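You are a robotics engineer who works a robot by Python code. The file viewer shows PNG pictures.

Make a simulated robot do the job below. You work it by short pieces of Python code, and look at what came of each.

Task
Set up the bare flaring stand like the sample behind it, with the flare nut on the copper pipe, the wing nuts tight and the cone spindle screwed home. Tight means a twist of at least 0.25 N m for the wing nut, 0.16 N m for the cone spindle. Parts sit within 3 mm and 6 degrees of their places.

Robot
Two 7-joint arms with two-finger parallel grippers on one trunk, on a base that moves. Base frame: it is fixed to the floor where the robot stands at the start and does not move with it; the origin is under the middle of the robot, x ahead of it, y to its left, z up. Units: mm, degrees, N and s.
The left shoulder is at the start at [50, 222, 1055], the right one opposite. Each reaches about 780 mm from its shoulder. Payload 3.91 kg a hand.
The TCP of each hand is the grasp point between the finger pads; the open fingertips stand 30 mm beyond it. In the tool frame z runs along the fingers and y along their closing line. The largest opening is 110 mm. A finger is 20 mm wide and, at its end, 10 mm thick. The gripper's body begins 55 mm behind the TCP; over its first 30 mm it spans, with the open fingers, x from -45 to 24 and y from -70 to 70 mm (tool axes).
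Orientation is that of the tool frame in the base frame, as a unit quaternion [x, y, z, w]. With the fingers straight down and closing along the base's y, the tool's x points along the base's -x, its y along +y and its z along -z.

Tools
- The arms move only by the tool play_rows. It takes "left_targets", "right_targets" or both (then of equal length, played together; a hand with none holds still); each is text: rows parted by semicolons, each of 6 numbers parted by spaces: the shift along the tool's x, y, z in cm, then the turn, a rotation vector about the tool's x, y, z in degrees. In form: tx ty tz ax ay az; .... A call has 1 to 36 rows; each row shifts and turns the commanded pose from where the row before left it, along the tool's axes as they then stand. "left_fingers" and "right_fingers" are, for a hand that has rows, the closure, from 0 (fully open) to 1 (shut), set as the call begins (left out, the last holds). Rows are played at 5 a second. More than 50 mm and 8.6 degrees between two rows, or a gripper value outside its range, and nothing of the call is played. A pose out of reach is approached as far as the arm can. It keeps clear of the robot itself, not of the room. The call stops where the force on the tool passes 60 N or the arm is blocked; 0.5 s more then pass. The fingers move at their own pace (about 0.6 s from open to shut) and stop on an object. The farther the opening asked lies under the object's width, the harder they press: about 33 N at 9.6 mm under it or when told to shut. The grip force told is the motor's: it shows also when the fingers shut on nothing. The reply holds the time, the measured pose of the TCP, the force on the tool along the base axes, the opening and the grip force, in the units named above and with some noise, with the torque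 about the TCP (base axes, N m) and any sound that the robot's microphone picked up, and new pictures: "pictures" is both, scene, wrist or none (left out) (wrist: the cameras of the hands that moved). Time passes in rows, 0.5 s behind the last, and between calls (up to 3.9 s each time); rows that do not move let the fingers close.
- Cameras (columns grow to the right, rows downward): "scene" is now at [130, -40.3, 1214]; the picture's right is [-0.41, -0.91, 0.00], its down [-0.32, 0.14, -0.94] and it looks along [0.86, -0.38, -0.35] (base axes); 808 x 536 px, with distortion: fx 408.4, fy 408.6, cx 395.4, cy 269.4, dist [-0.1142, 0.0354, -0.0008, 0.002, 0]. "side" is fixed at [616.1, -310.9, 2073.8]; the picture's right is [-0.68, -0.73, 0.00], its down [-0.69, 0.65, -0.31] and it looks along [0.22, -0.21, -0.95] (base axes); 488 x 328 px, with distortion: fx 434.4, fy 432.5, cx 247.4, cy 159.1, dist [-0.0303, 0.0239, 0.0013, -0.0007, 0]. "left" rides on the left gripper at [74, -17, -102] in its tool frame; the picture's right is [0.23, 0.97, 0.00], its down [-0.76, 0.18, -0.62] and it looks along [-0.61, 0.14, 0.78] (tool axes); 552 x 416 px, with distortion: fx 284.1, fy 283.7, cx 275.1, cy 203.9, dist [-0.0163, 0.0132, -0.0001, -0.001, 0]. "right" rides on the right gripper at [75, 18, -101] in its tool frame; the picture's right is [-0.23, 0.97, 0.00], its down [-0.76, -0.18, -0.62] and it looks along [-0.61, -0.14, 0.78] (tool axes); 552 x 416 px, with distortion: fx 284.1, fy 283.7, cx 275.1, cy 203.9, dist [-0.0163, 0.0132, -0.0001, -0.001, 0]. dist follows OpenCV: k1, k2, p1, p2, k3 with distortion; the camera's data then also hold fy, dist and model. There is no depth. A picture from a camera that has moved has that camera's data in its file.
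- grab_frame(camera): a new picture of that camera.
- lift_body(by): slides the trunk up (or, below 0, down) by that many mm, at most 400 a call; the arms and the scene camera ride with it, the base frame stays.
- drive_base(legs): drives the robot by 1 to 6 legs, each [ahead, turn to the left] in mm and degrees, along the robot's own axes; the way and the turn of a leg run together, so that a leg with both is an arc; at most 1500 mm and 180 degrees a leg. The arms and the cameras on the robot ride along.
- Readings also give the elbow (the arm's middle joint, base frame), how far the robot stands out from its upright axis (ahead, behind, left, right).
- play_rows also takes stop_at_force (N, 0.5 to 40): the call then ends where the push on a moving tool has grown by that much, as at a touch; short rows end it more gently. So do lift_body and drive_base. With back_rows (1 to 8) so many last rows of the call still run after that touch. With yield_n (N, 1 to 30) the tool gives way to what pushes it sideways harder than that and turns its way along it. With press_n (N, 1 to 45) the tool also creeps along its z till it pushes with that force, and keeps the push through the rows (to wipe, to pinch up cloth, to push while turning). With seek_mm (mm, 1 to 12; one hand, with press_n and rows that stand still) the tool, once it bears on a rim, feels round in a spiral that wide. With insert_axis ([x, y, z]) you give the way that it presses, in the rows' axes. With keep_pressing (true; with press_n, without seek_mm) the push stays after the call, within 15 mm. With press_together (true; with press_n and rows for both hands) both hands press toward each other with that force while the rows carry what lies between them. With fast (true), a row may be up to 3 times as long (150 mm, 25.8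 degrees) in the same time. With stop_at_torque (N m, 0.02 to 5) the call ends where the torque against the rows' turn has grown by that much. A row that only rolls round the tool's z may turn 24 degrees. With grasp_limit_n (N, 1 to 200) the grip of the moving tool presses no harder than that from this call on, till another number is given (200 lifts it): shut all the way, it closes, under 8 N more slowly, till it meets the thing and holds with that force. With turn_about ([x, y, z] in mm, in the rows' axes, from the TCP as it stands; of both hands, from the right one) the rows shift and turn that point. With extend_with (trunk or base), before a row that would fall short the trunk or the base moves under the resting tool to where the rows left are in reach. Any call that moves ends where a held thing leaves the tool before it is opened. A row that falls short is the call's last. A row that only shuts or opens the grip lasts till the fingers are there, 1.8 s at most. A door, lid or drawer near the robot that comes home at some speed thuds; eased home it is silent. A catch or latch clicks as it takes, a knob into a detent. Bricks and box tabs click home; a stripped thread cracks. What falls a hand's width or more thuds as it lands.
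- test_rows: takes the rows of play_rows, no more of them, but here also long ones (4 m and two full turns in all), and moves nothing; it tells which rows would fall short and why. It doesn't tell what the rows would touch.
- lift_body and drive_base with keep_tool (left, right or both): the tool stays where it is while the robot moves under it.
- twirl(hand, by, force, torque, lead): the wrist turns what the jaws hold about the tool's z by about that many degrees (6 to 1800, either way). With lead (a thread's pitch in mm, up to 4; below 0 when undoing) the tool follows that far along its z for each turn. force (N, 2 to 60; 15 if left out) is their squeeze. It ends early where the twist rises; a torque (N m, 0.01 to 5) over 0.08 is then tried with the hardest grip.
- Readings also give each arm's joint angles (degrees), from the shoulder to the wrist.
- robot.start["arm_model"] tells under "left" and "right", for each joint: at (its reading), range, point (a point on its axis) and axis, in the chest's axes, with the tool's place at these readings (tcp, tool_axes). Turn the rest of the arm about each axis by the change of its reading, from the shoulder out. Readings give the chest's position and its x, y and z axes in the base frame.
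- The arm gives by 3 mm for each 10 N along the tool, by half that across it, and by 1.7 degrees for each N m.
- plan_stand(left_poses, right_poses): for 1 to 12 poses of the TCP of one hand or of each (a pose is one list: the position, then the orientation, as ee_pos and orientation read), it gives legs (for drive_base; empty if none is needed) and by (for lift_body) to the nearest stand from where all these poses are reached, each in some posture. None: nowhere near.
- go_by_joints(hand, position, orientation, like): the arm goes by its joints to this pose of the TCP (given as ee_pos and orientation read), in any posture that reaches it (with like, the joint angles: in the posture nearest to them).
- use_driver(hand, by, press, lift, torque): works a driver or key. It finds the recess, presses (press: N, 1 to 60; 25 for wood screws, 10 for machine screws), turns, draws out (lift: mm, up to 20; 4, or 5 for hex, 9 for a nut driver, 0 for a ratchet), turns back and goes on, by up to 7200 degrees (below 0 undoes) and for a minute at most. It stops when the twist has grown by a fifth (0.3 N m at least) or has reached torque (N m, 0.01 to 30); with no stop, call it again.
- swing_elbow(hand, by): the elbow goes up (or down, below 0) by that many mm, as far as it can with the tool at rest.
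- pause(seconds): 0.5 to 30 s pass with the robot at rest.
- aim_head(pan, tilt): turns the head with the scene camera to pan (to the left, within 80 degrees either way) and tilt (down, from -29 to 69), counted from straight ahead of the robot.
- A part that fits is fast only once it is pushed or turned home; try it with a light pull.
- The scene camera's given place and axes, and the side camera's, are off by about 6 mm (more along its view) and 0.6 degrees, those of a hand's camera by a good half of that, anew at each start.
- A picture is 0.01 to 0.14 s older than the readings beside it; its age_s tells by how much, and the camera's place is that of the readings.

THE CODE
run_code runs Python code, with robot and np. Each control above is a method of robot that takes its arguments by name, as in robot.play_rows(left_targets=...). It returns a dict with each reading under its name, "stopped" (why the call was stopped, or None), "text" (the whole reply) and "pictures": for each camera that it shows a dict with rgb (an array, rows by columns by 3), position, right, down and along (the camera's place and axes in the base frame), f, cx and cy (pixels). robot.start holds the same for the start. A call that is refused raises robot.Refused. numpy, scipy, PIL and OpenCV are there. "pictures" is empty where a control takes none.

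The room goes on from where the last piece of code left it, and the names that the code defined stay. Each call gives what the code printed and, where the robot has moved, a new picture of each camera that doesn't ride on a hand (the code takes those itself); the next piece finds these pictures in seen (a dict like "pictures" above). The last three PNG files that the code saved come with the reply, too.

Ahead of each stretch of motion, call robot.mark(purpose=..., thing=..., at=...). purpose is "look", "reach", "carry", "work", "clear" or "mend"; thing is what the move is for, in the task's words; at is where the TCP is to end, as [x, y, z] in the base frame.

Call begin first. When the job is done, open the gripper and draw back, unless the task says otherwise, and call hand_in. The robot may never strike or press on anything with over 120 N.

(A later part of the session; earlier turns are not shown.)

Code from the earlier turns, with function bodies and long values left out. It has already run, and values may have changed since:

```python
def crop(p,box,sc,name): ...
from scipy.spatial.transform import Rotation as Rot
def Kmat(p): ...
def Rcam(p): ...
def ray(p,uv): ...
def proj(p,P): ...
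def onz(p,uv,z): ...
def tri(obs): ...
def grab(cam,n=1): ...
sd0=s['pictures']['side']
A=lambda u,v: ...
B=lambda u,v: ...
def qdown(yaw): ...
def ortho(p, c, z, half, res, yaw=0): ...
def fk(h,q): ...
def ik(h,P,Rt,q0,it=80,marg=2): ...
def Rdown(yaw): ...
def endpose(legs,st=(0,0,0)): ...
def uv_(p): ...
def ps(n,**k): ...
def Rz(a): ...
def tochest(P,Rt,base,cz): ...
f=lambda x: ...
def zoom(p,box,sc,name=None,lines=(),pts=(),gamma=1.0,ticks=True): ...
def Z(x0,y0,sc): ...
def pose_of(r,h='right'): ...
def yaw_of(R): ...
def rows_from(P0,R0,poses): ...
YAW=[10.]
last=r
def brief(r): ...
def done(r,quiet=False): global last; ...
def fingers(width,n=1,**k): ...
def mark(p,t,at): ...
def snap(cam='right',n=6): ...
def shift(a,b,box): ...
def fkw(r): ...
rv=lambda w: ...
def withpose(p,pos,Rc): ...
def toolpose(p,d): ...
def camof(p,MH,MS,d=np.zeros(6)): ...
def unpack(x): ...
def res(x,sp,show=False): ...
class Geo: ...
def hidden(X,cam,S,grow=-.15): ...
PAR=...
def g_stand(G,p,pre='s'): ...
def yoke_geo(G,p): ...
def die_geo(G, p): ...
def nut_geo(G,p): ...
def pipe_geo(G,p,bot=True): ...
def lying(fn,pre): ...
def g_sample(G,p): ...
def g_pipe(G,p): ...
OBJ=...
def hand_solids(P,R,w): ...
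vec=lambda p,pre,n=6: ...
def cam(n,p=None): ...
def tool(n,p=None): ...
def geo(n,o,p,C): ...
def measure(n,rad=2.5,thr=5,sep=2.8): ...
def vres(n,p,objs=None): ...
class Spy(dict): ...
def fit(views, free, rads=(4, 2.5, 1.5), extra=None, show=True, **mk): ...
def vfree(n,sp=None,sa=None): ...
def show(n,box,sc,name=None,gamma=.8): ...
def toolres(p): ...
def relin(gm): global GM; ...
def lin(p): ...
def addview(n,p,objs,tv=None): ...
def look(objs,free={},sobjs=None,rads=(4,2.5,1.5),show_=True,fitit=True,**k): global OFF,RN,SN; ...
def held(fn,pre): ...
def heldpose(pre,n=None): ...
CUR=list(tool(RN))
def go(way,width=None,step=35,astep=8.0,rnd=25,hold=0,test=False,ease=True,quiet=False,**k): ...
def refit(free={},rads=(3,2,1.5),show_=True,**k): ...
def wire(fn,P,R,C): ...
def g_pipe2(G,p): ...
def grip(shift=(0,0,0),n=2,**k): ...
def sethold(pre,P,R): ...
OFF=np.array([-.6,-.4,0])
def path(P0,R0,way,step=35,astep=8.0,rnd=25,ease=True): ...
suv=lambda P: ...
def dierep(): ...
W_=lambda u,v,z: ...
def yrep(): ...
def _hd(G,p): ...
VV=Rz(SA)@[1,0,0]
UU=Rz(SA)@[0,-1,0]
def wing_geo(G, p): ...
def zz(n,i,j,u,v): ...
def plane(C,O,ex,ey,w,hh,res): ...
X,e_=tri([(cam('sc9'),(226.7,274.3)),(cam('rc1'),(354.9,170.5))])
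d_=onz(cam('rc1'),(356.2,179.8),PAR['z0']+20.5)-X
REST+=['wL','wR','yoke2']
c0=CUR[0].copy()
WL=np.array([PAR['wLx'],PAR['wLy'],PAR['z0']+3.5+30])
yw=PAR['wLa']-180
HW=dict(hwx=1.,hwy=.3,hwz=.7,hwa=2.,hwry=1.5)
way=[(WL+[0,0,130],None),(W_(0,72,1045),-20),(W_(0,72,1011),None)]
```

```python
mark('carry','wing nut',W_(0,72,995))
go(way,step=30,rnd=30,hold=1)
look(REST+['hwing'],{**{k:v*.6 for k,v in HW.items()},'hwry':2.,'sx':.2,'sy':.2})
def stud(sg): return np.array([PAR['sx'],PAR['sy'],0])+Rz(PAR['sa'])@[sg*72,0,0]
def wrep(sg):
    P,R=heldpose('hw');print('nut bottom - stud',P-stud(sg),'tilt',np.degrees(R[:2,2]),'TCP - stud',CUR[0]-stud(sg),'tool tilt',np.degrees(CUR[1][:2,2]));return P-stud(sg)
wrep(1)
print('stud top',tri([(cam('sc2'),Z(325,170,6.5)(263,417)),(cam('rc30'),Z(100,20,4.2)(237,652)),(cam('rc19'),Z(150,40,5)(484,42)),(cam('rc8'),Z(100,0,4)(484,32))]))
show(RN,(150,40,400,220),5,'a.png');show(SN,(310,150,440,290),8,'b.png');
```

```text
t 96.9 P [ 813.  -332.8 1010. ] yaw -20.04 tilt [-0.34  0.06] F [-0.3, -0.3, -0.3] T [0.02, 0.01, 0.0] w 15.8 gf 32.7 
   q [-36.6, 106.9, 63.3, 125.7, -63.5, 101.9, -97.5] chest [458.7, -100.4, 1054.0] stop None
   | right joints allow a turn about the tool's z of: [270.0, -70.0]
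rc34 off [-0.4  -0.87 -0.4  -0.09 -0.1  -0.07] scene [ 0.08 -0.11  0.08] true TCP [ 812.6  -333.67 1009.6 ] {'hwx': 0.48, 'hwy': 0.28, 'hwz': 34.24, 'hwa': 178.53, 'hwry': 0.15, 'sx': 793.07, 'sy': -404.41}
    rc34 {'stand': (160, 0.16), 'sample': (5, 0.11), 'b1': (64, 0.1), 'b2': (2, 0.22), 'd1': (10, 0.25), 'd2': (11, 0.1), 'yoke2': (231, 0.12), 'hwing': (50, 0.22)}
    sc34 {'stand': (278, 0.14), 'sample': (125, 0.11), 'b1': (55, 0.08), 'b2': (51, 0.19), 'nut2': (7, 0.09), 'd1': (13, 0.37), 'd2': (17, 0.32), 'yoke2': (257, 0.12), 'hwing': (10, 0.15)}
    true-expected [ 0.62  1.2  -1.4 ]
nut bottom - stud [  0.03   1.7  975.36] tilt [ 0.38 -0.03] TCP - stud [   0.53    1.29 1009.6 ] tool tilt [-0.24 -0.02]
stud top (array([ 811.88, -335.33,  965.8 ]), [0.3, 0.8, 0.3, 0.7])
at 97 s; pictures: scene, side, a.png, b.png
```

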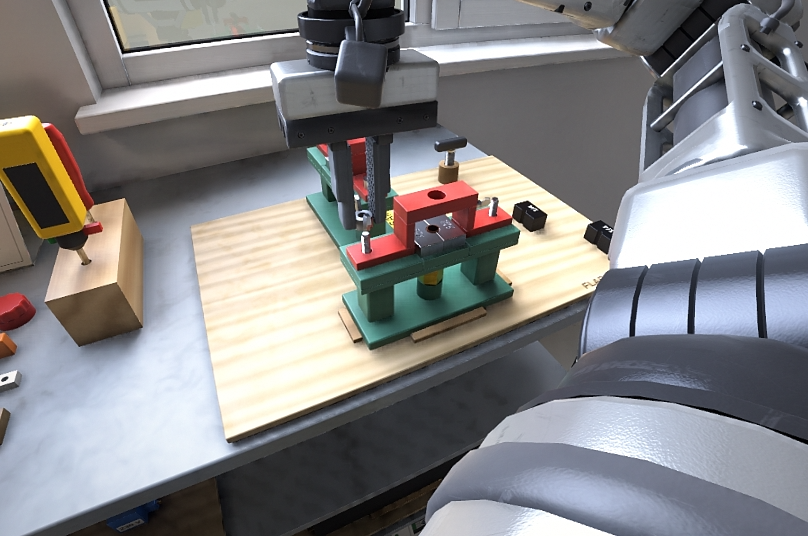

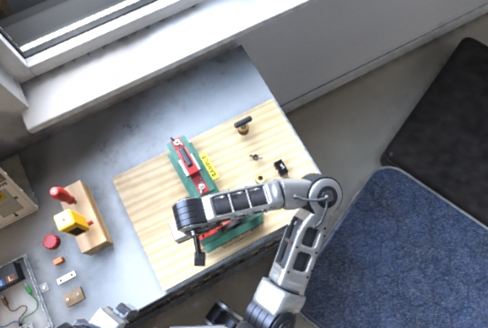

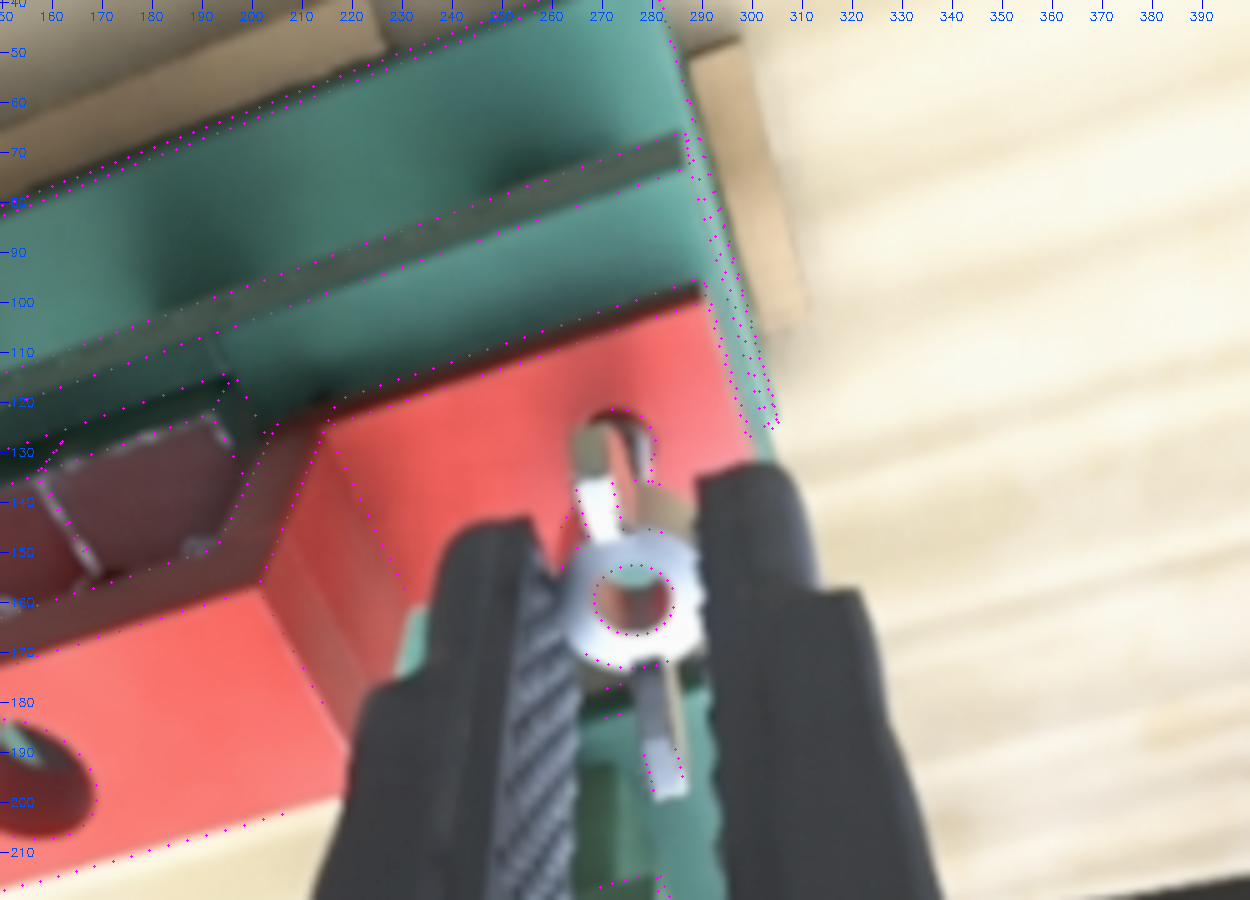

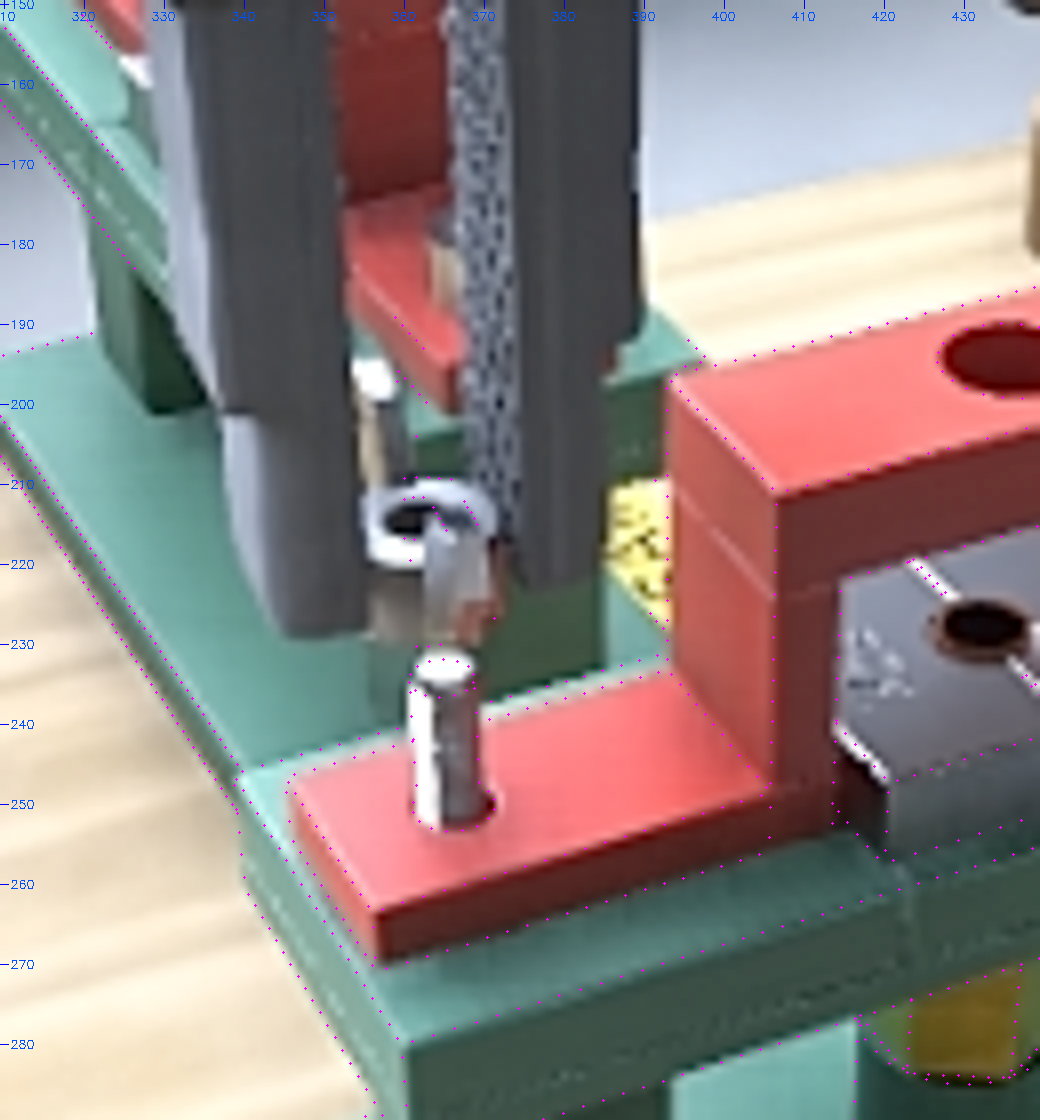

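```python
PAR['sH']=965.8-PAR['z0']-.7
e_=wrep(1)
go([(CUR[0]-e_+[-.1,-.2,968.2],None)],step=3,hold=1)
look(REST+['hwing']);e_=wrep(1)
assert np.hypot(*e_[:2])<1.6
c0=CUR[0]-e_+[-.1,-.2,0]
go([(c0+[0,0,e_[2]-.5],None),(c0+[0,0,948],None)],step=1.5,rnd=.3,stop_at_force=3)
look(REST+['hwing']);e_=wrep(1)
show(RN,(200,100,360,230),7,'a.png');show(SN,(310,150,440,290),8,'b.png');
```

```text
nut bottom - stud [  0.03   1.7  975.36] tilt [ 0.38 -0.03] TCP - stud [   0.53    1.29 1009.6 ] tool tilt [-0.24 -0.02]
t 97.9 P [ 813.7 -336.  1003.2] yaw -20.04 tilt [-0.23  0.04] F [-0.5, -1.5, 0.4] T [-0.01, -0.02, -0.02] w 15.8 gf 32.9 
   q [-36.9, 106.2, 62.7, 126.2, -64.6, 101.5, -97.9] chest [458.7, -100.4, 1054.0] stop None
   | right joints allow a turn about the tool's z of: [270.0, -70.0]
rc35 off [-0.15  0.21  0.67 -0.1  -0.06 -0.08] scene [ 0.06 -0.1   0.07] true TCP [ 813.55 -335.79 1003.87] {}
    rc35 {'stand': (159, 0.17), 'sample': (6, 0.23), 'b1': (61, 0.11), 'd1': (11, 0.11), 'd2': (11, 0.04), 'yoke2': (230, 0.13), 'hwing': (51, 0.22)}
    sc35 {'stand': (280, 0.14), 'sample': (113, 0.12), 'b1': (55, 0.08), 'b2': (47, 0.18), 'nut2': (7, 0.04), 'd1': (13, 0.34), 'd2': (17, 0.22), 'yoke2': (257, 0.12), 'hwing': (11, 0.25)}
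    true-expected [ 1.09 -0.22  1.43]
nut bottom - stud [  1.03  -0.44 969.63] tilt [0.31 0.01] TCP - stud [   1.49   -0.83 1003.87] tool tilt [-0.16 -0.06]
t 99.3 P [ 814.6 -336.  1000.2] yaw -20.04 tilt [-0.23  0.04] F [0.0, 0.7, 1.8] T [0.01, 0.0, -0.01] w 15.8 gf 32.6 
   q [-37.0, 105.8, 62.3, 126.6, -65.0, 101.2, -98.0] chest [458.7, -100.3, 1054.0] stop stopped in row 4 (right hand): the force on the tool changed by as much as was asked; the commanded pose now lies on the row's line, as far along as the tool got
   | right joints allow a turn about the tool's z of: [270.0, -70.0]
   | stopped in row 4 (right hand): the force on the tool changed by as much as was asked; the commanded pose now lies on the row's line, as far along as the tool got
rc36 off [-1.53 -0.48  0.44 -0.07 -0.04 -0.08] scene [ 0.03 -0.04  0.05] true TCP [ 813.07 -336.48 1000.64] {}
    rc36 {'stand': (158, 0.19), 'sample': (5, 0.26), 'b1': (59, 0.11), 'd1': (12, 0.18), 'd2': (11, 0.11), 'yoke2': (232, 0.12), 'hwing': (52, 0.24)}
    sc36 {'stand': (279, 0.14), 'sample': (103, 0.12), 'b1': (56, 0.08), 'b2': (46, 0.17), 'nut2': (7, 0.07), 'd1': (13, 0.37), 'd2': (17, 0.32), 'yoke2': (266, 0.13), 'hwing': (9, 0.28)}
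    true-expected [-1.39 -0.69 -0.22]
nut bottom - stud [  0.53  -1.11 966.41] tilt [ 0.33 -0.02] TCP - stud [   1.     -1.51 1000.64] tool tilt [-0.18 -0.03]
at 99 s; pictures: scene, side, a.png, b.png
```

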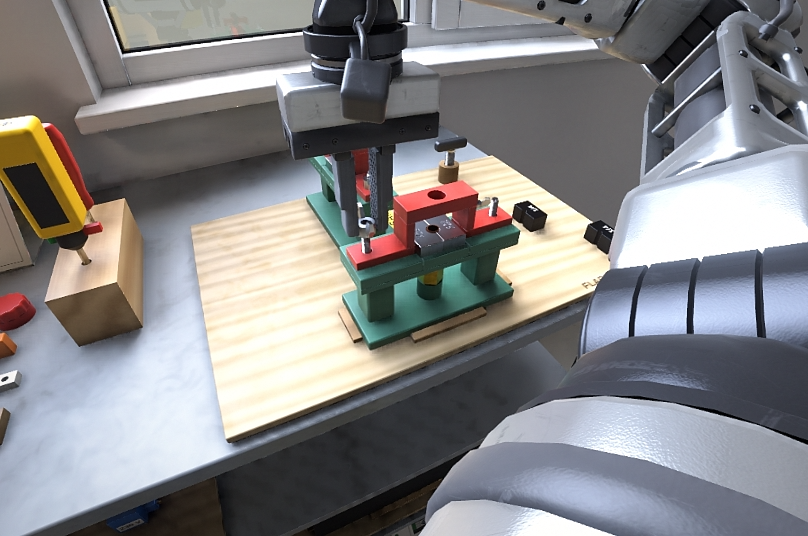

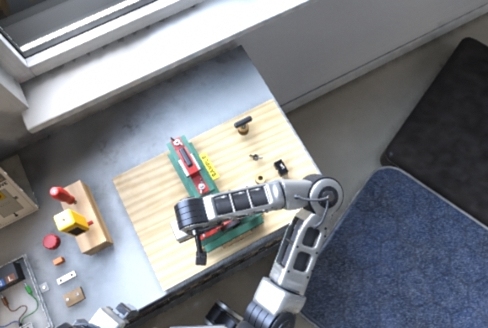

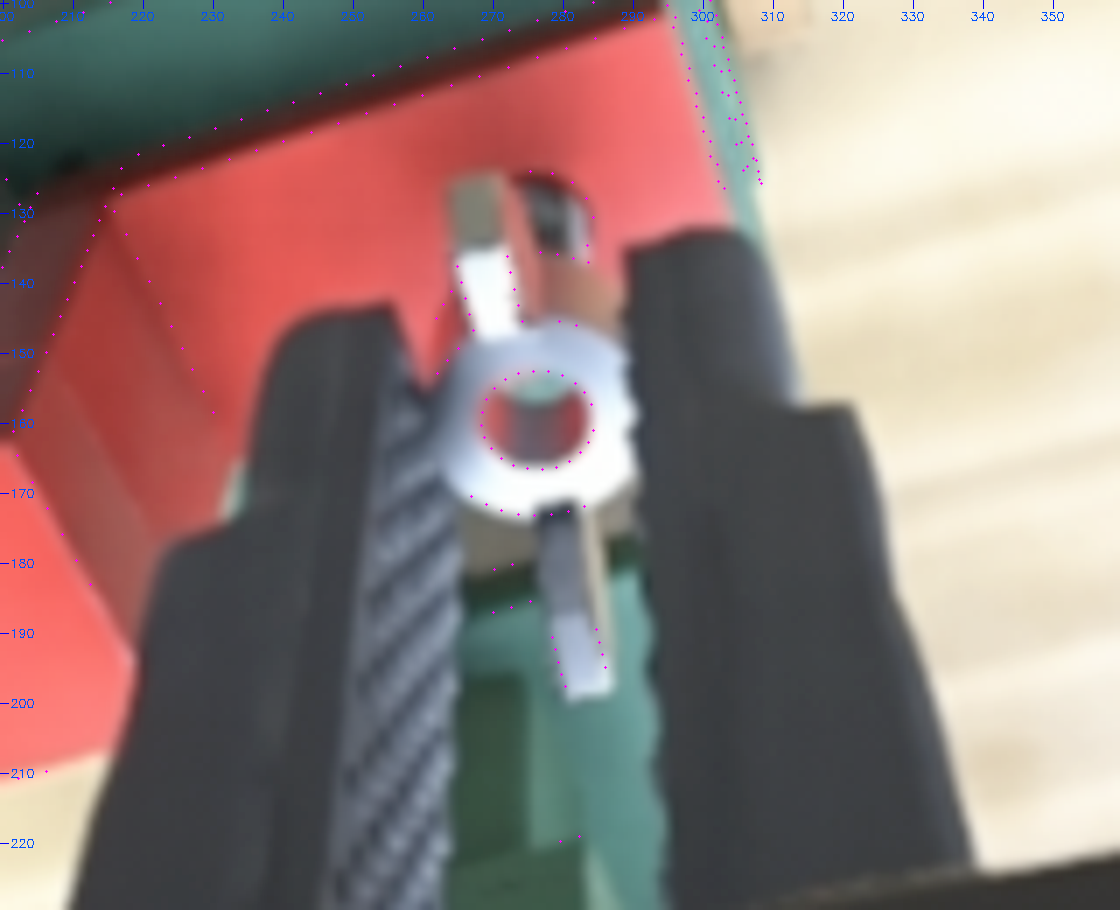

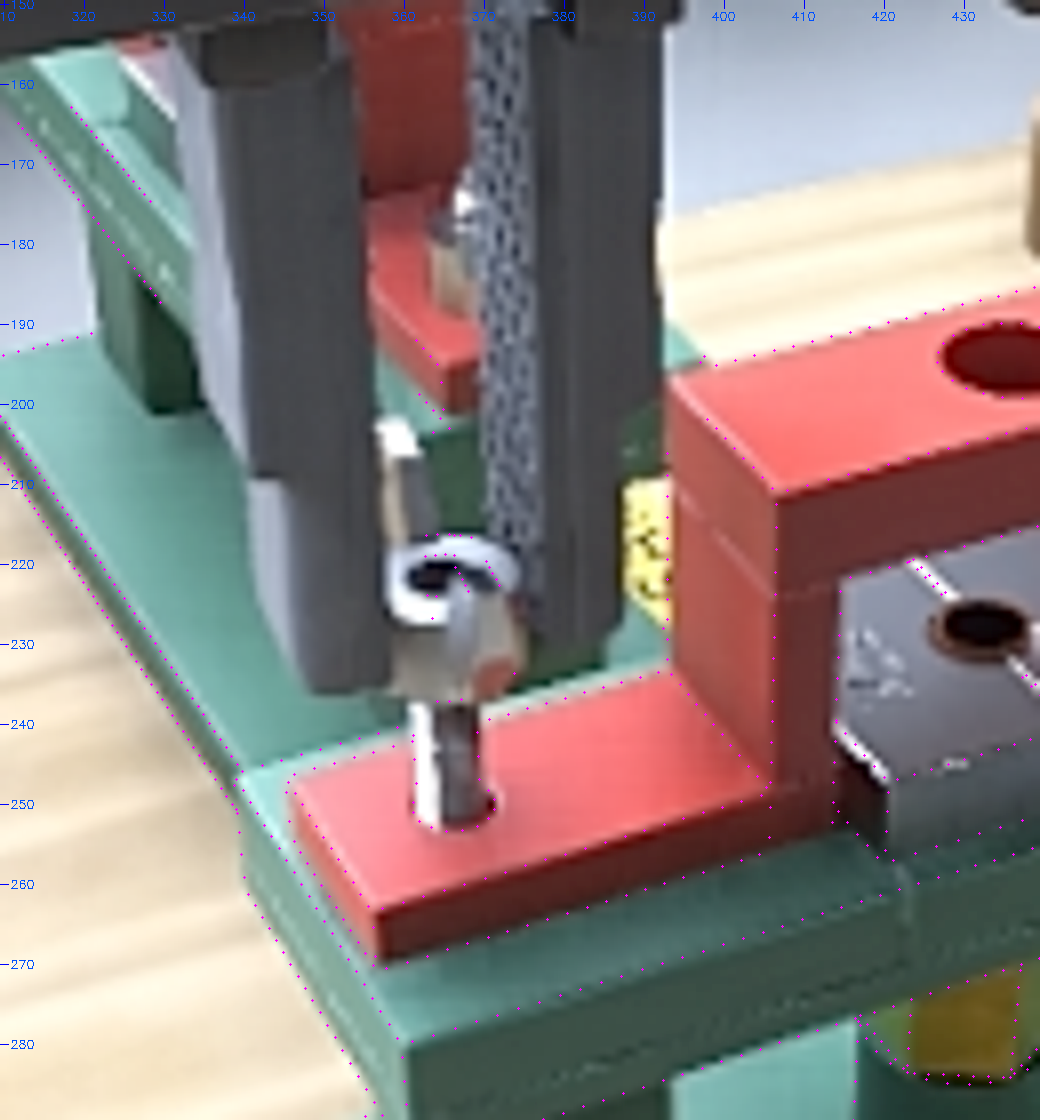

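```python
c0=CUR[0]+[-.8,1.3,0]
go([(c0+[0,0,.2],None),(c0+[0,0,-18],None)],step=1.0,rnd=.2,stop_at_force=4)
look(REST+['hwing']);e_=wrep(1)
show(RN,(200,100,360,230),7,'a.png');show(SN,(310,150,440,290),8,'b.png');
```

```text
t 103.7 P [ 811.1 -335.2  985.9] yaw -20.04 tilt [-0.21  0.15] F [0.3, -0.2, -0.6] T [0.01, 0.0, -0.01] w 15.8 gf 32.8 
   q [-37.8, 105.0, 60.7, 128.2, -66.8, 99.4, -97.7] chest [458.7, -100.4, 1053.9] stop stopped in row 19 (right hand): the force on the tool changed by as much as was asked; the commanded pose now lies on the row's line, as far along as the tool got
   | right joints allow a turn about the tool's z of: [270.0, -70.0]
   | stopped in row 19 (right hand): the force on the tool changed by as much as was asked; the commanded pose now lies on the row's line, as far along as the tool got
rc37 off [ 0.87 -0.26  0.68 -0.14 -0.02 -0.07] scene [ 0.03 -0.02  0.01] true TCP [ 811.97 -335.46  986.58] {}
    rc37 {'stand': (149, 0.2), 'sample': (3, 0.33), 'b1': (38, 0.14), 'd1': (14, 0.26), 'd2': (15, 0.04), 'yoke2': (228, 0.12), 'hwing': (32, 0.21)}
    sc37 {'stand': (275, 0.14), 'sample': (67, 0.15), 'b1': (56, 0.07), 'b2': (46, 0.17), 'nut2': (7, 0.07), 'd1': (13, 0.4), 'd2': (17, 0.35), 'yoke2': (240, 0.11), 'hwing': (6, 0.08)}
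    true-expected [2.41 0.22 0.24]
nut bottom - stud [ -0.56  -0.06 952.35] tilt [ 0.33 -0.06] TCP - stud [ -0.09  -0.49 986.58] tool tilt [-0.18  0.01]
at 104 s; pictures: scene, side, a.png, b.png
```

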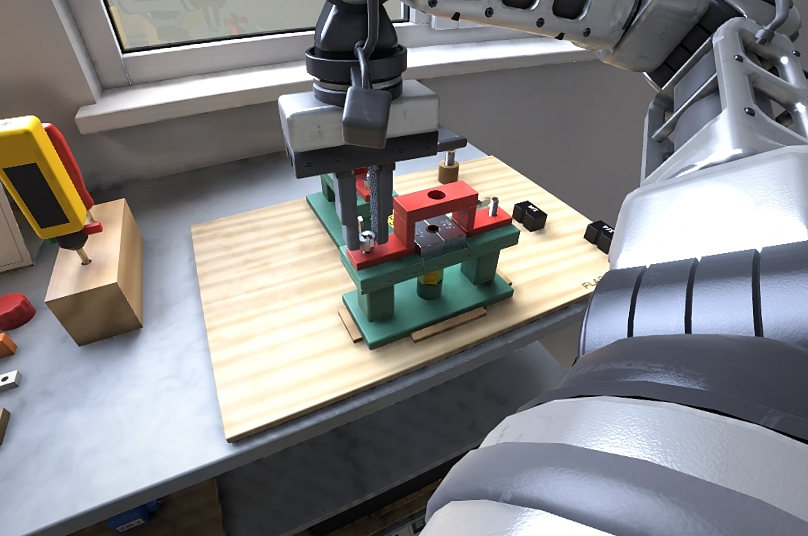

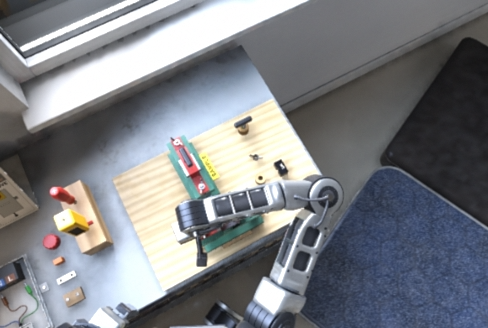

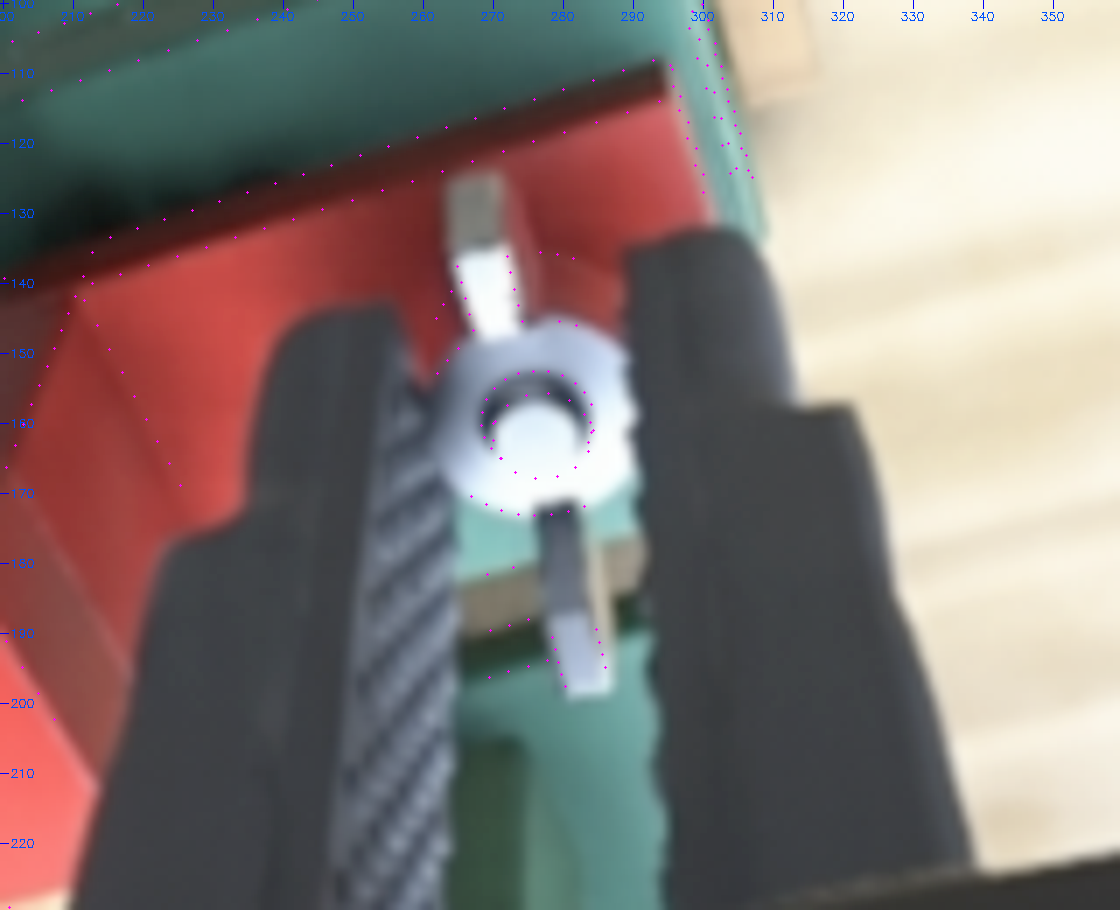

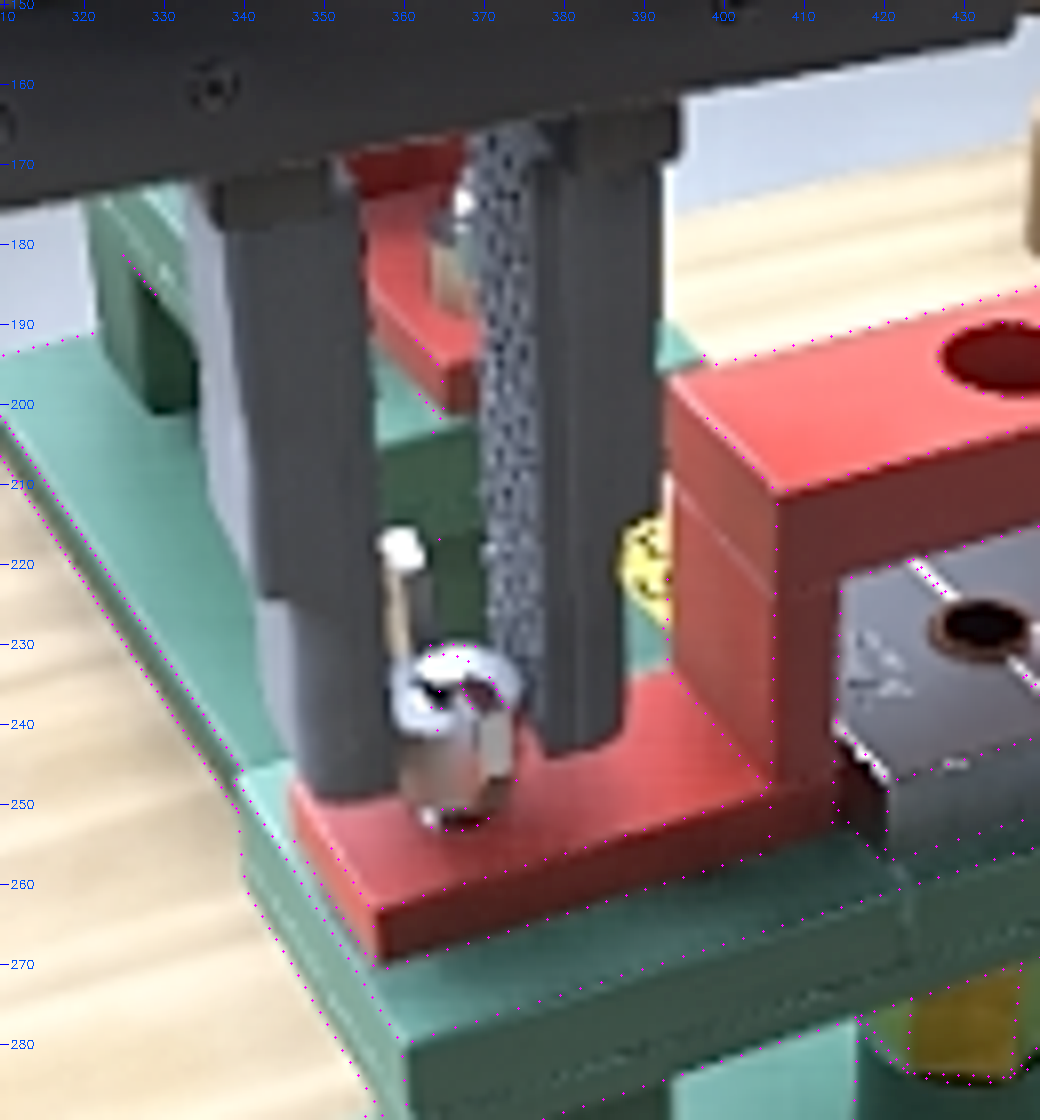

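```python
def turn(deg,dz=0,per=22,shift=(0,0,0),hold=0,quiet=False,**k):
    n=int(np.ceil(abs(deg)/per));P0,R0=CUR;y0=YAW[0]+((yaw_of(R0)-YAW[0]+180)%360-180)
    pp=[(P0+(np.array(shift)+R0[:,2]*dz)*(i+1)/n,R0@Rz(deg*(i+1)/n)) for i in range(n)];pp+=[pp[-1]]*hold
    j0=last['right_joint angles'][6]
    r=robot.play_rows(right_targets=rows_from(P0,R0,pp),**k)
    P,R=pose_of(r);yg=y0-(r['right_joint angles'][6]-j0);YAW[0]=yg+((yaw_of(R)-yg+180)%360-180)
    if r['stopped'] or 'press_n' in k: CUR[:]=[P+OFF,R]
    else: CUR[:]=pp[-1]
    return done(r,quiet)
mark('work','wing nut',CUR[0]-[0,0,5.6])
turn(200,per=20,press_n=4,stop_at_torque=.15)
look(REST+['hwing'],dict(hwx=.5,hwy=.2,hwz=.3,hwa=3.,sx=.3,sy=.3,sa=.2));e_=wrep(1)
show(RN,(200,100,360,230),7,'a.png');show(SN,(310,150,440,290),8,'b.png');
```

```text
t 106.1 P [ 812.2 -335.7  986.4] yaw 139.76 tilt [ 0.22 -0.08] F [-0.3, -0.9, 4.3] T [-0.03, 0.0, 0.07] w 15.8 gf 33.2 
   q [-17.0, 110.6, 36.4, 128.5, -63.6, 91.3, 98.9] chest [458.6, -100.3, 1054.0] stop None
   | right joints allow a turn about the tool's z of: [90.0, -270.0]
rc38 off [-0.32  0.72 -0.57  0.09  0.18 -0.07] scene [ 0.11 -0.13  0.16] true TCP [ 811.88 -334.98  985.83] {'hwx': 0.45, 'hwy': 0.4, 'hwz': 34.43, 'hwa': 178.73, 'sx': 793.17, 'sy': -404.48, 'sa': 74.74}
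    rc38 {'stand': (98, 0.39), 'd1': (9, 0.1), 'd2': (6, 0.21), 'yoke2': (171, 0.21), 'hwing': (36, 0.24)}
    sc38 {'stand': (284, 0.14), 'sample': (82, 0.14), 'b1': (55, 0.08), 'b2': (58, 0.1), 'nut2': (7, 0.07), 'd1': (13, 0.46), 'd2': (17, 0.26), 'yoke2': (251, 0.12), 'hwing': (4, 0.31)}
    true-expected [-1.2   0.98 -1.25]
nut bottom - stud [ -0.14  -0.55 951.4 ] tilt [-0.15  0.09] TCP - stud [ -0.24   0.04 985.83] tool tilt [0.03 0.01]
at 106 s; pictures: scene, side, a.png, b.png
```

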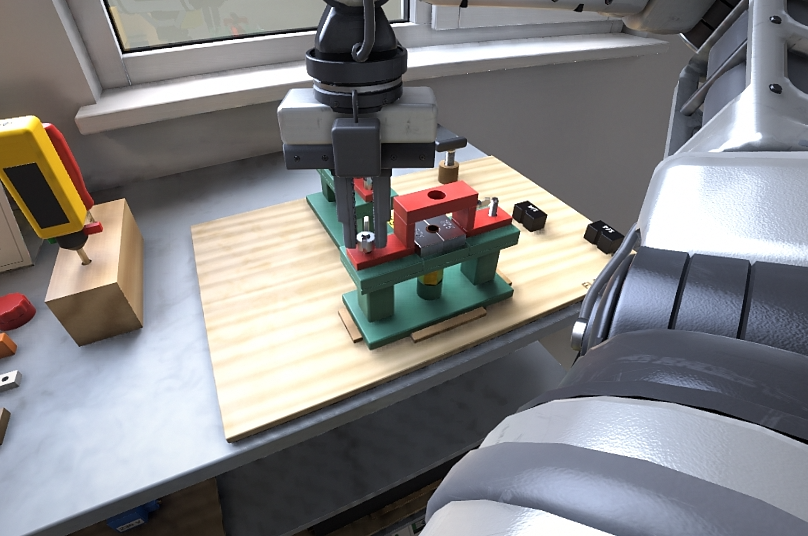

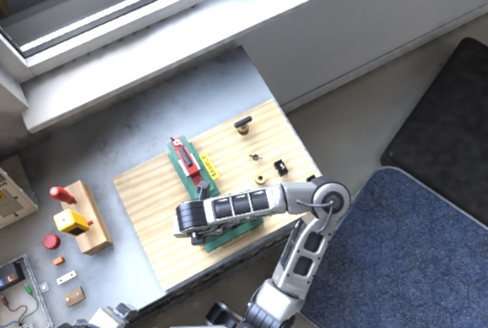

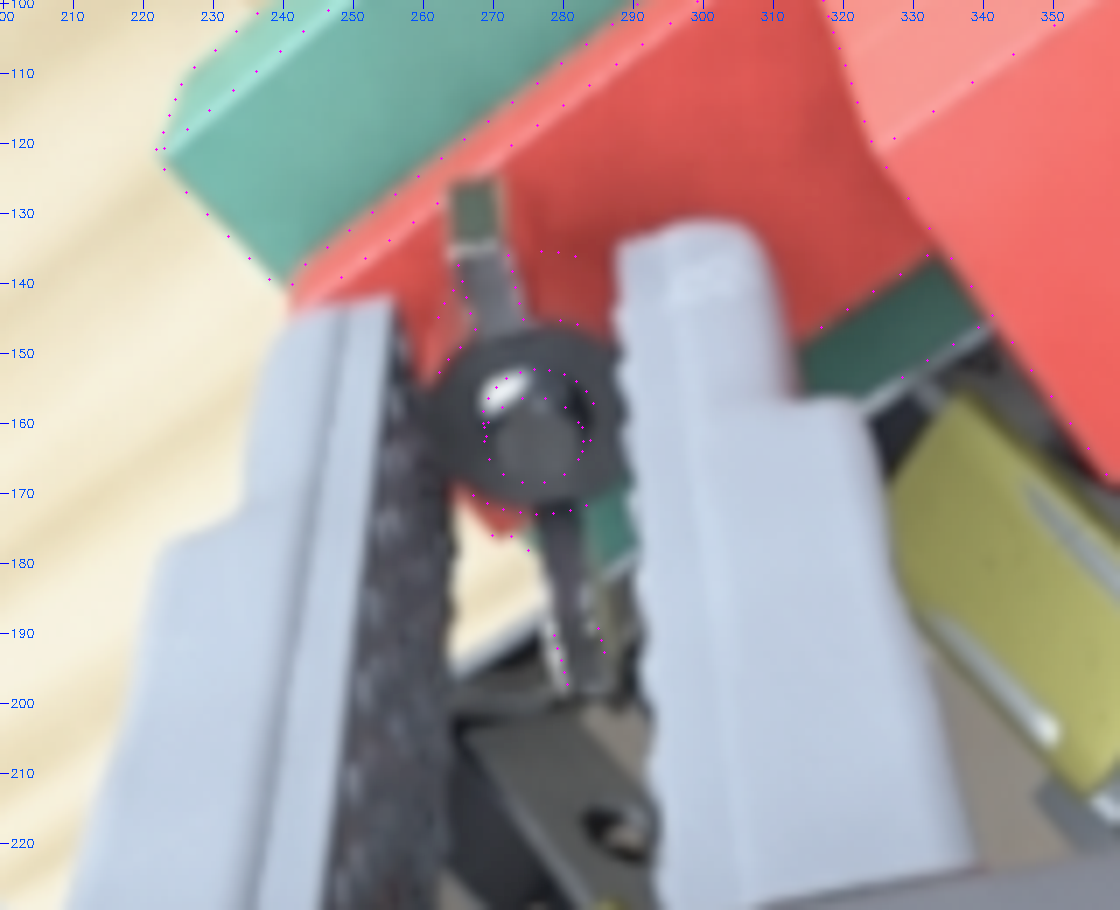

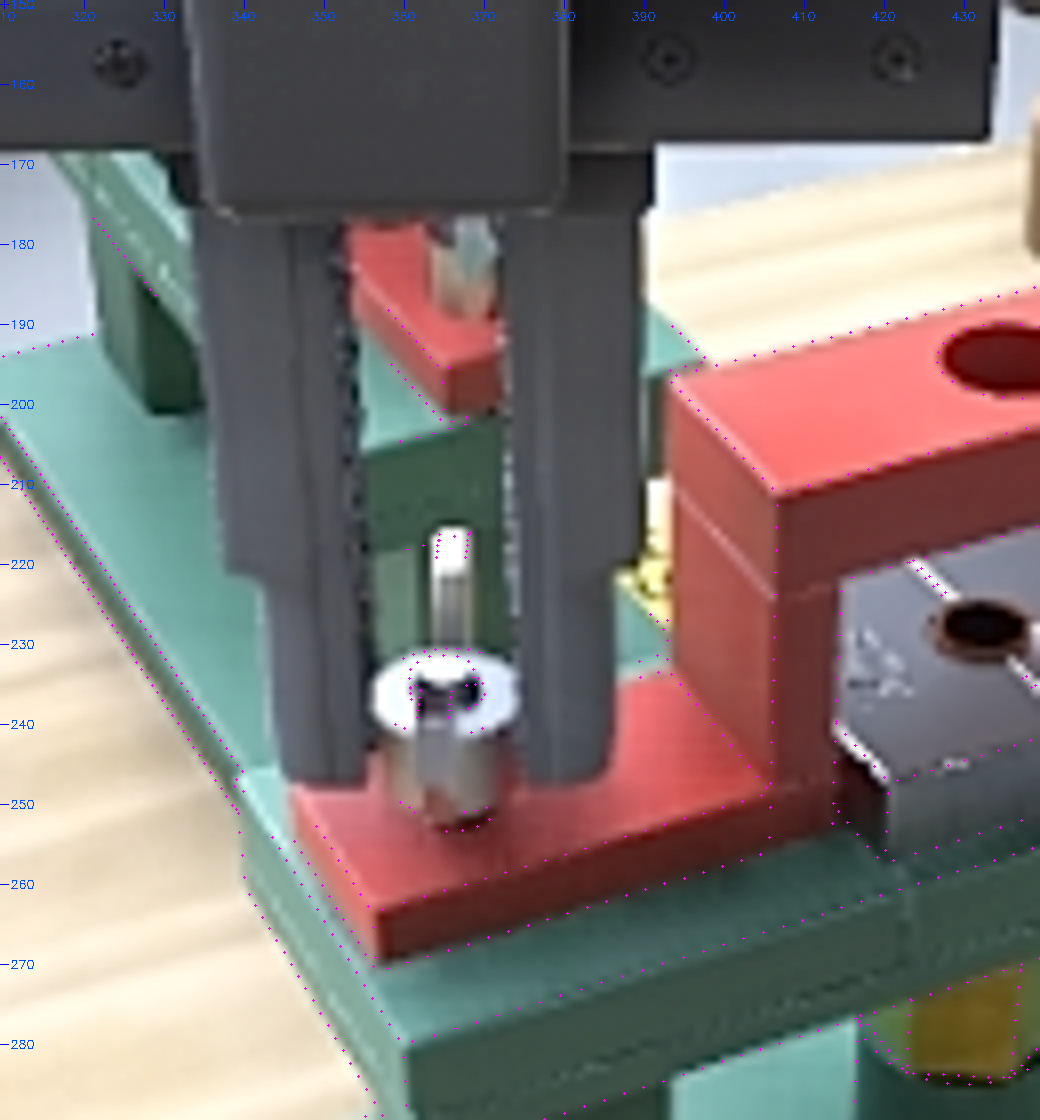

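```python
def onstud(sg,pre): return lambda G,p:wing_geo(G.at(np.array([p['sx'],p['sy'],p[pre+'z']])+Rz(p['sa'])@[sg*72,0,0],Rz(p[pre+'a'])),p)
OBJ['n1']=onstud(1,'n1');OBJ['n2']=onstud(-1,'n2')
PAR.update(n1z=951.4,n1a=YAW[0]-1.3);REST.append('n1')
def short(tag): print(tag,'t',last['clock'],'F',last['right_wrist_force'],'T',last['right_ft_torque'],'w',last['right_grip_width'],'j7',last['right_joint angles'][6],'yaw %.1f'%YAW[0],last['stopped'] or '',[l for l in last['text'].split('\n') if 'sound' in l or 'heard' in l] or '')
def nlook(pre,sg,tag=''):
    look(REST,{pre+'z':.5,pre+'a':4.,'sx':.15,'sy':.15,'sa':.1,'ku':.1,'kv':.1,'ka':.05},show_=False)
    rel=(PAR[pre+'a']-yaw_of(CUR[1])+90)%180-90
    print('   ',tag,'nut z %.2f'%PAR[pre+'z'],'rel angle %.1f'%rel,'TCP-stud',CUR[0]-stud(sg)-[0,0,PAR[pre+'z']],'res',round(float(np.median(np.abs(vres(RN,PAR)[pre]))*.6),2));return rel
def regrip(pre,sg,back=180):
    P0,R0=CUR;y0=YAW[0]+((yaw_of(R0)-YAW[0]+180)%360-180);zg=PAR[pre+'z']+34.;S=stud(sg);tl=Rot.from_matrix(R0@Rdown(y0).T).as_rotvec()
    Rr=lambda y,f:Rot.from_rotvec(tl*f).as_matrix()@Rdown(y)
    pp=[(P0,R0),(P0+[0,0,8],R0),(S+[0,0,zg+18],Rr(y0-8,.7)),(S+[0,0,zg+24],Rr(y0-16,.4))]
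    n=int(np.ceil((back-32)/23.5));pp+=[(S+[0,0,zg+24],pp[3][1]@Rz(-(back-32)*(i+1)/n)) for i in range(n)]
    pp=[(P,R) for P,R in pp]
    # turning back = yaw grows
    pp[2]=(pp[2][0],Rr(y0+8,.7));pp[3]=(pp[3][0],Rr(y0+16,.4))
    pp[4:]=[(S+[0,0,zg+24],pp[3][1]@Rz(-(back-32)*(i+1)/n)) for i in range(n)]
    pp+=[(S+[0,0,zg+19],Rr(y0+back-8,.4)),(S+[0,0,zg+13],Rr(y0+back,.4))]
    r=done(robot.play_rows(right_targets=rows_from(P0,R0,pp),right_fingers=1-27/110),True);CUR[:]=pp[-1];YAW[0]=y0+back;short('back')
    assert not r['stopped'] and np.linalg.norm(r['right_wrist_force'])<5
    rel=nlook(pre,sg,'over');assert abs(rel)<15
    S=stud(sg)
    go([(S+[0,0,min(zg+10,CUR[0][2]-1)],None),(S+[0,0,zg],None)],step=5,rnd=1,stop_at_force=6,quiet=True)
    assert not last['stopped'],last['stopped']
    nlook(pre,sg,'down');d_=stud(sg)+[0,0,zg]-CUR[0];assert np.linalg.norm(d_)<3.5
    t=CUR[1].T@d_*.9;CUR[0]=CUR[0]+d_*.9
    done(robot.play_rows(right_targets='%.4f %.4f %.4f 0 0 0; 0 0 0 0 0 0'%tuple(t/10),right_fingers=1.0),True);short('grip')
    return nlook(pre,sg,'held')
regrip('n1',1)
show(RN,(200,100,360,230),7,'a.png');show(SN,(310,150,440,290),8,'b.png');
```

```text
back t 109.4 F [0.7, 0.4, -0.3] T [-0.02, 0.01, 0.01] w 26.6 j7 -78.7 yaw -40.3  
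    over nut z 951.10 rel angle -2.8 TCP-stud [ 0.73  0.66 46.13] res 0.24
    down nut z 950.98 rel angle -2.3 TCP-stud [-0.28  0.08 34.55] res 0.2
grip t 111.3 F [1.8, 1.4, 0.3] T [0.03, -0.02, -0.02] w 15.8 j7 -78.3 yaw -40.0  
    held nut z 951.10 rel angle -2.0 TCP-stud [ 0.08 -0.53 34.49] res 0.28
at 111 s; pictures: scene, side, a.png, b.png
```

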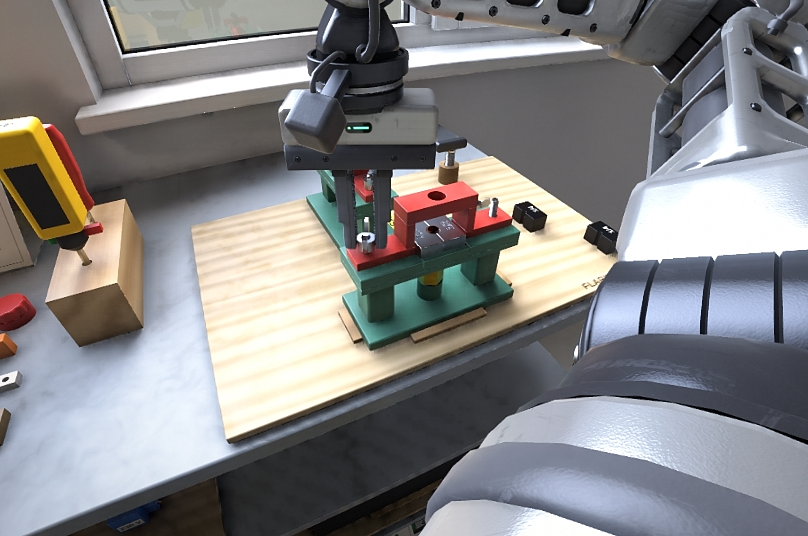

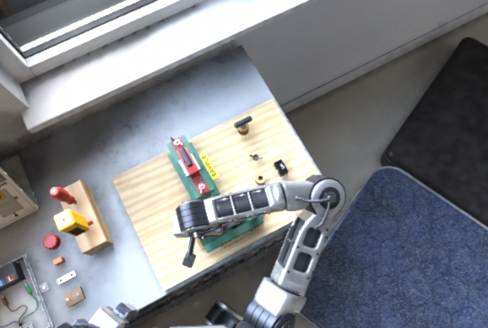

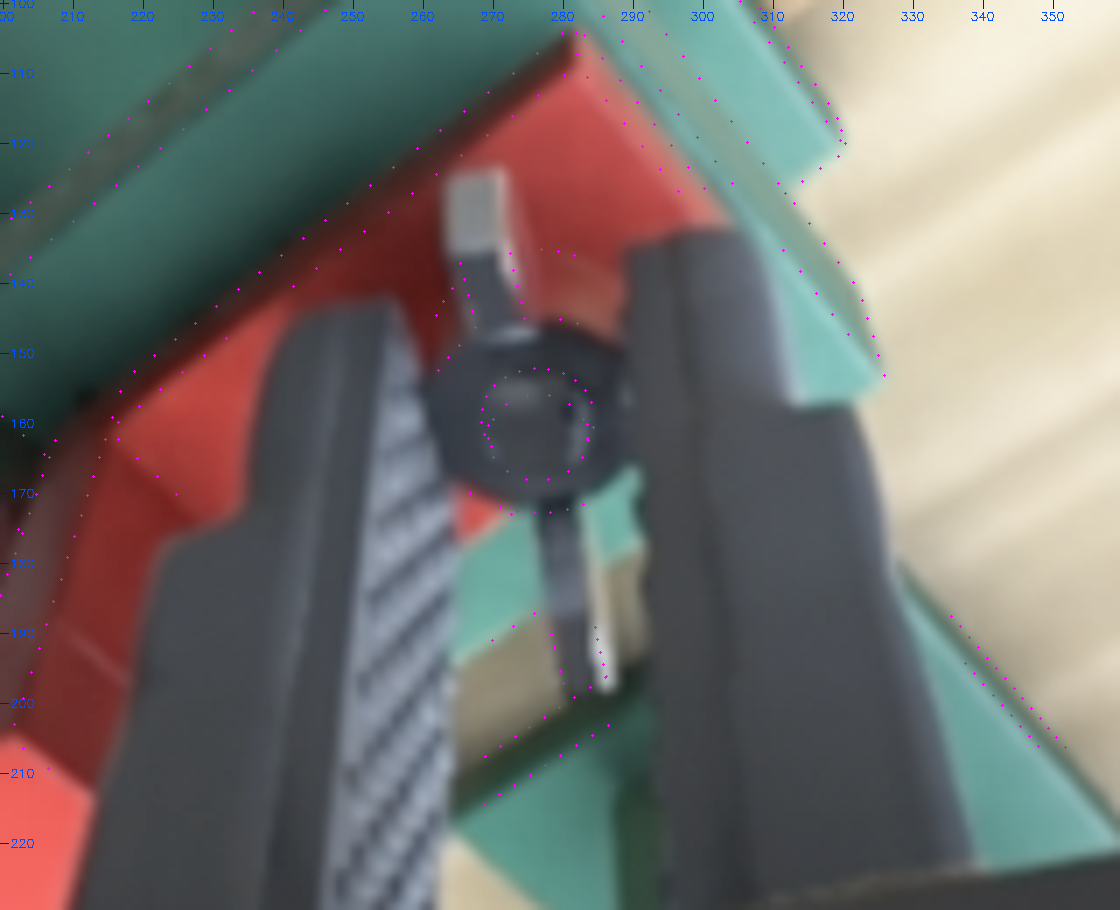

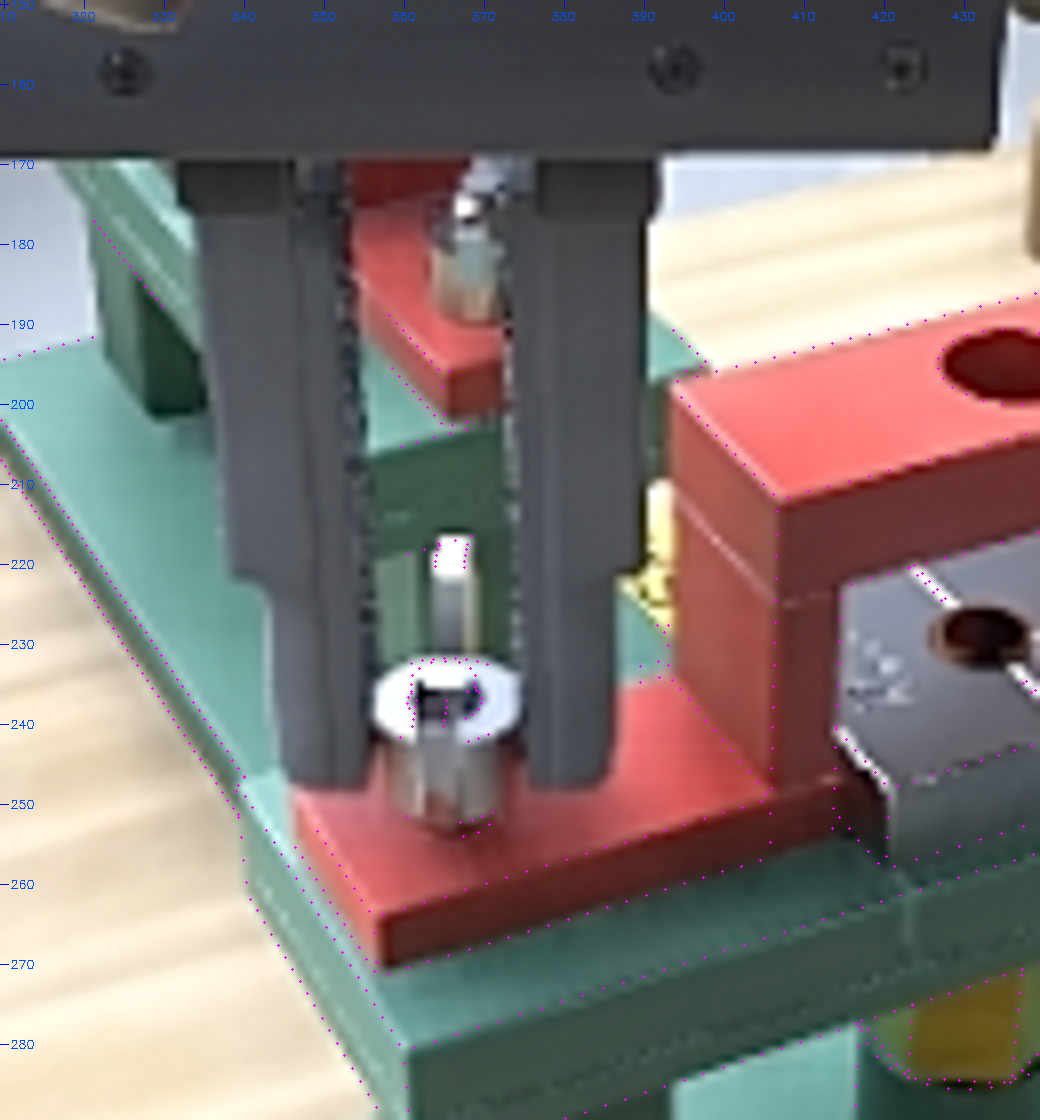

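```python
def stroke(pre,sg,deg=180,pitch=1.5,**k):
    y0=YAW[0];turn(deg,dz=pitch*deg/360+.2,quiet=True,**k);short('turn')
    PAR[pre+'a']+=YAW[0]-y0;PAR[pre+'z']+=pitch*(YAW[0]-y0)/360
    return nlook(pre,sg,'turned')
for i in range(2):
    rel=stroke('n1',1,per=22.5,stop_at_torque=.17)
    if last['stopped'] or abs(rel)>8 or i==1: break
    regrip('n1',1)
show(RN,(200,100,360,230),7,'a.png');show(SN,(310,150,440,290),8,'b.png');
```

```text
turn t 113.4 F [-1.2, 2.6, 0.3] T [0.01, 0.02, 0.05] w 15.8 j7 99.7 yaw -220.3  
    turned nut z 950.28 rel angle -3.0 TCP-stud [-0.25  0.23 34.86] res 0.13
back t 116.7 F [0.3, 0.6, -0.5] T [0.01, 0.03, -0.01] w 26.8 j7 -78.4 yaw -40.4  
    over nut z 950.39 rel angle -2.5 TCP-stud [-0.41 -0.68 45.9 ] res 0.28
    down nut z 950.40 rel angle -2.5 TCP-stud [ 0.5  -0.24 34.59] res 0.26
grip t 118.5 F [1.5, -1.9, 2.5] T [-0.03, 0.01, 0.04] w 16.1 j7 -78.2 yaw -40.1  
    held nut z 950.48 rel angle -2.5 TCP-stud [ 0.28 -0.61 34.3 ] res 0.2
turn t 120.6 F [-2.9, 1.7, 3.6] T [-0.05, 0.06, 0.02] w 16.1 j7 100.1 yaw -220.2  
    turned nut z 949.68 rel angle -2.7 TCP-stud [-0.5   0.39 34.41] res 0.25
at 121 s; pictures: scene, side, a.png, b.png
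```

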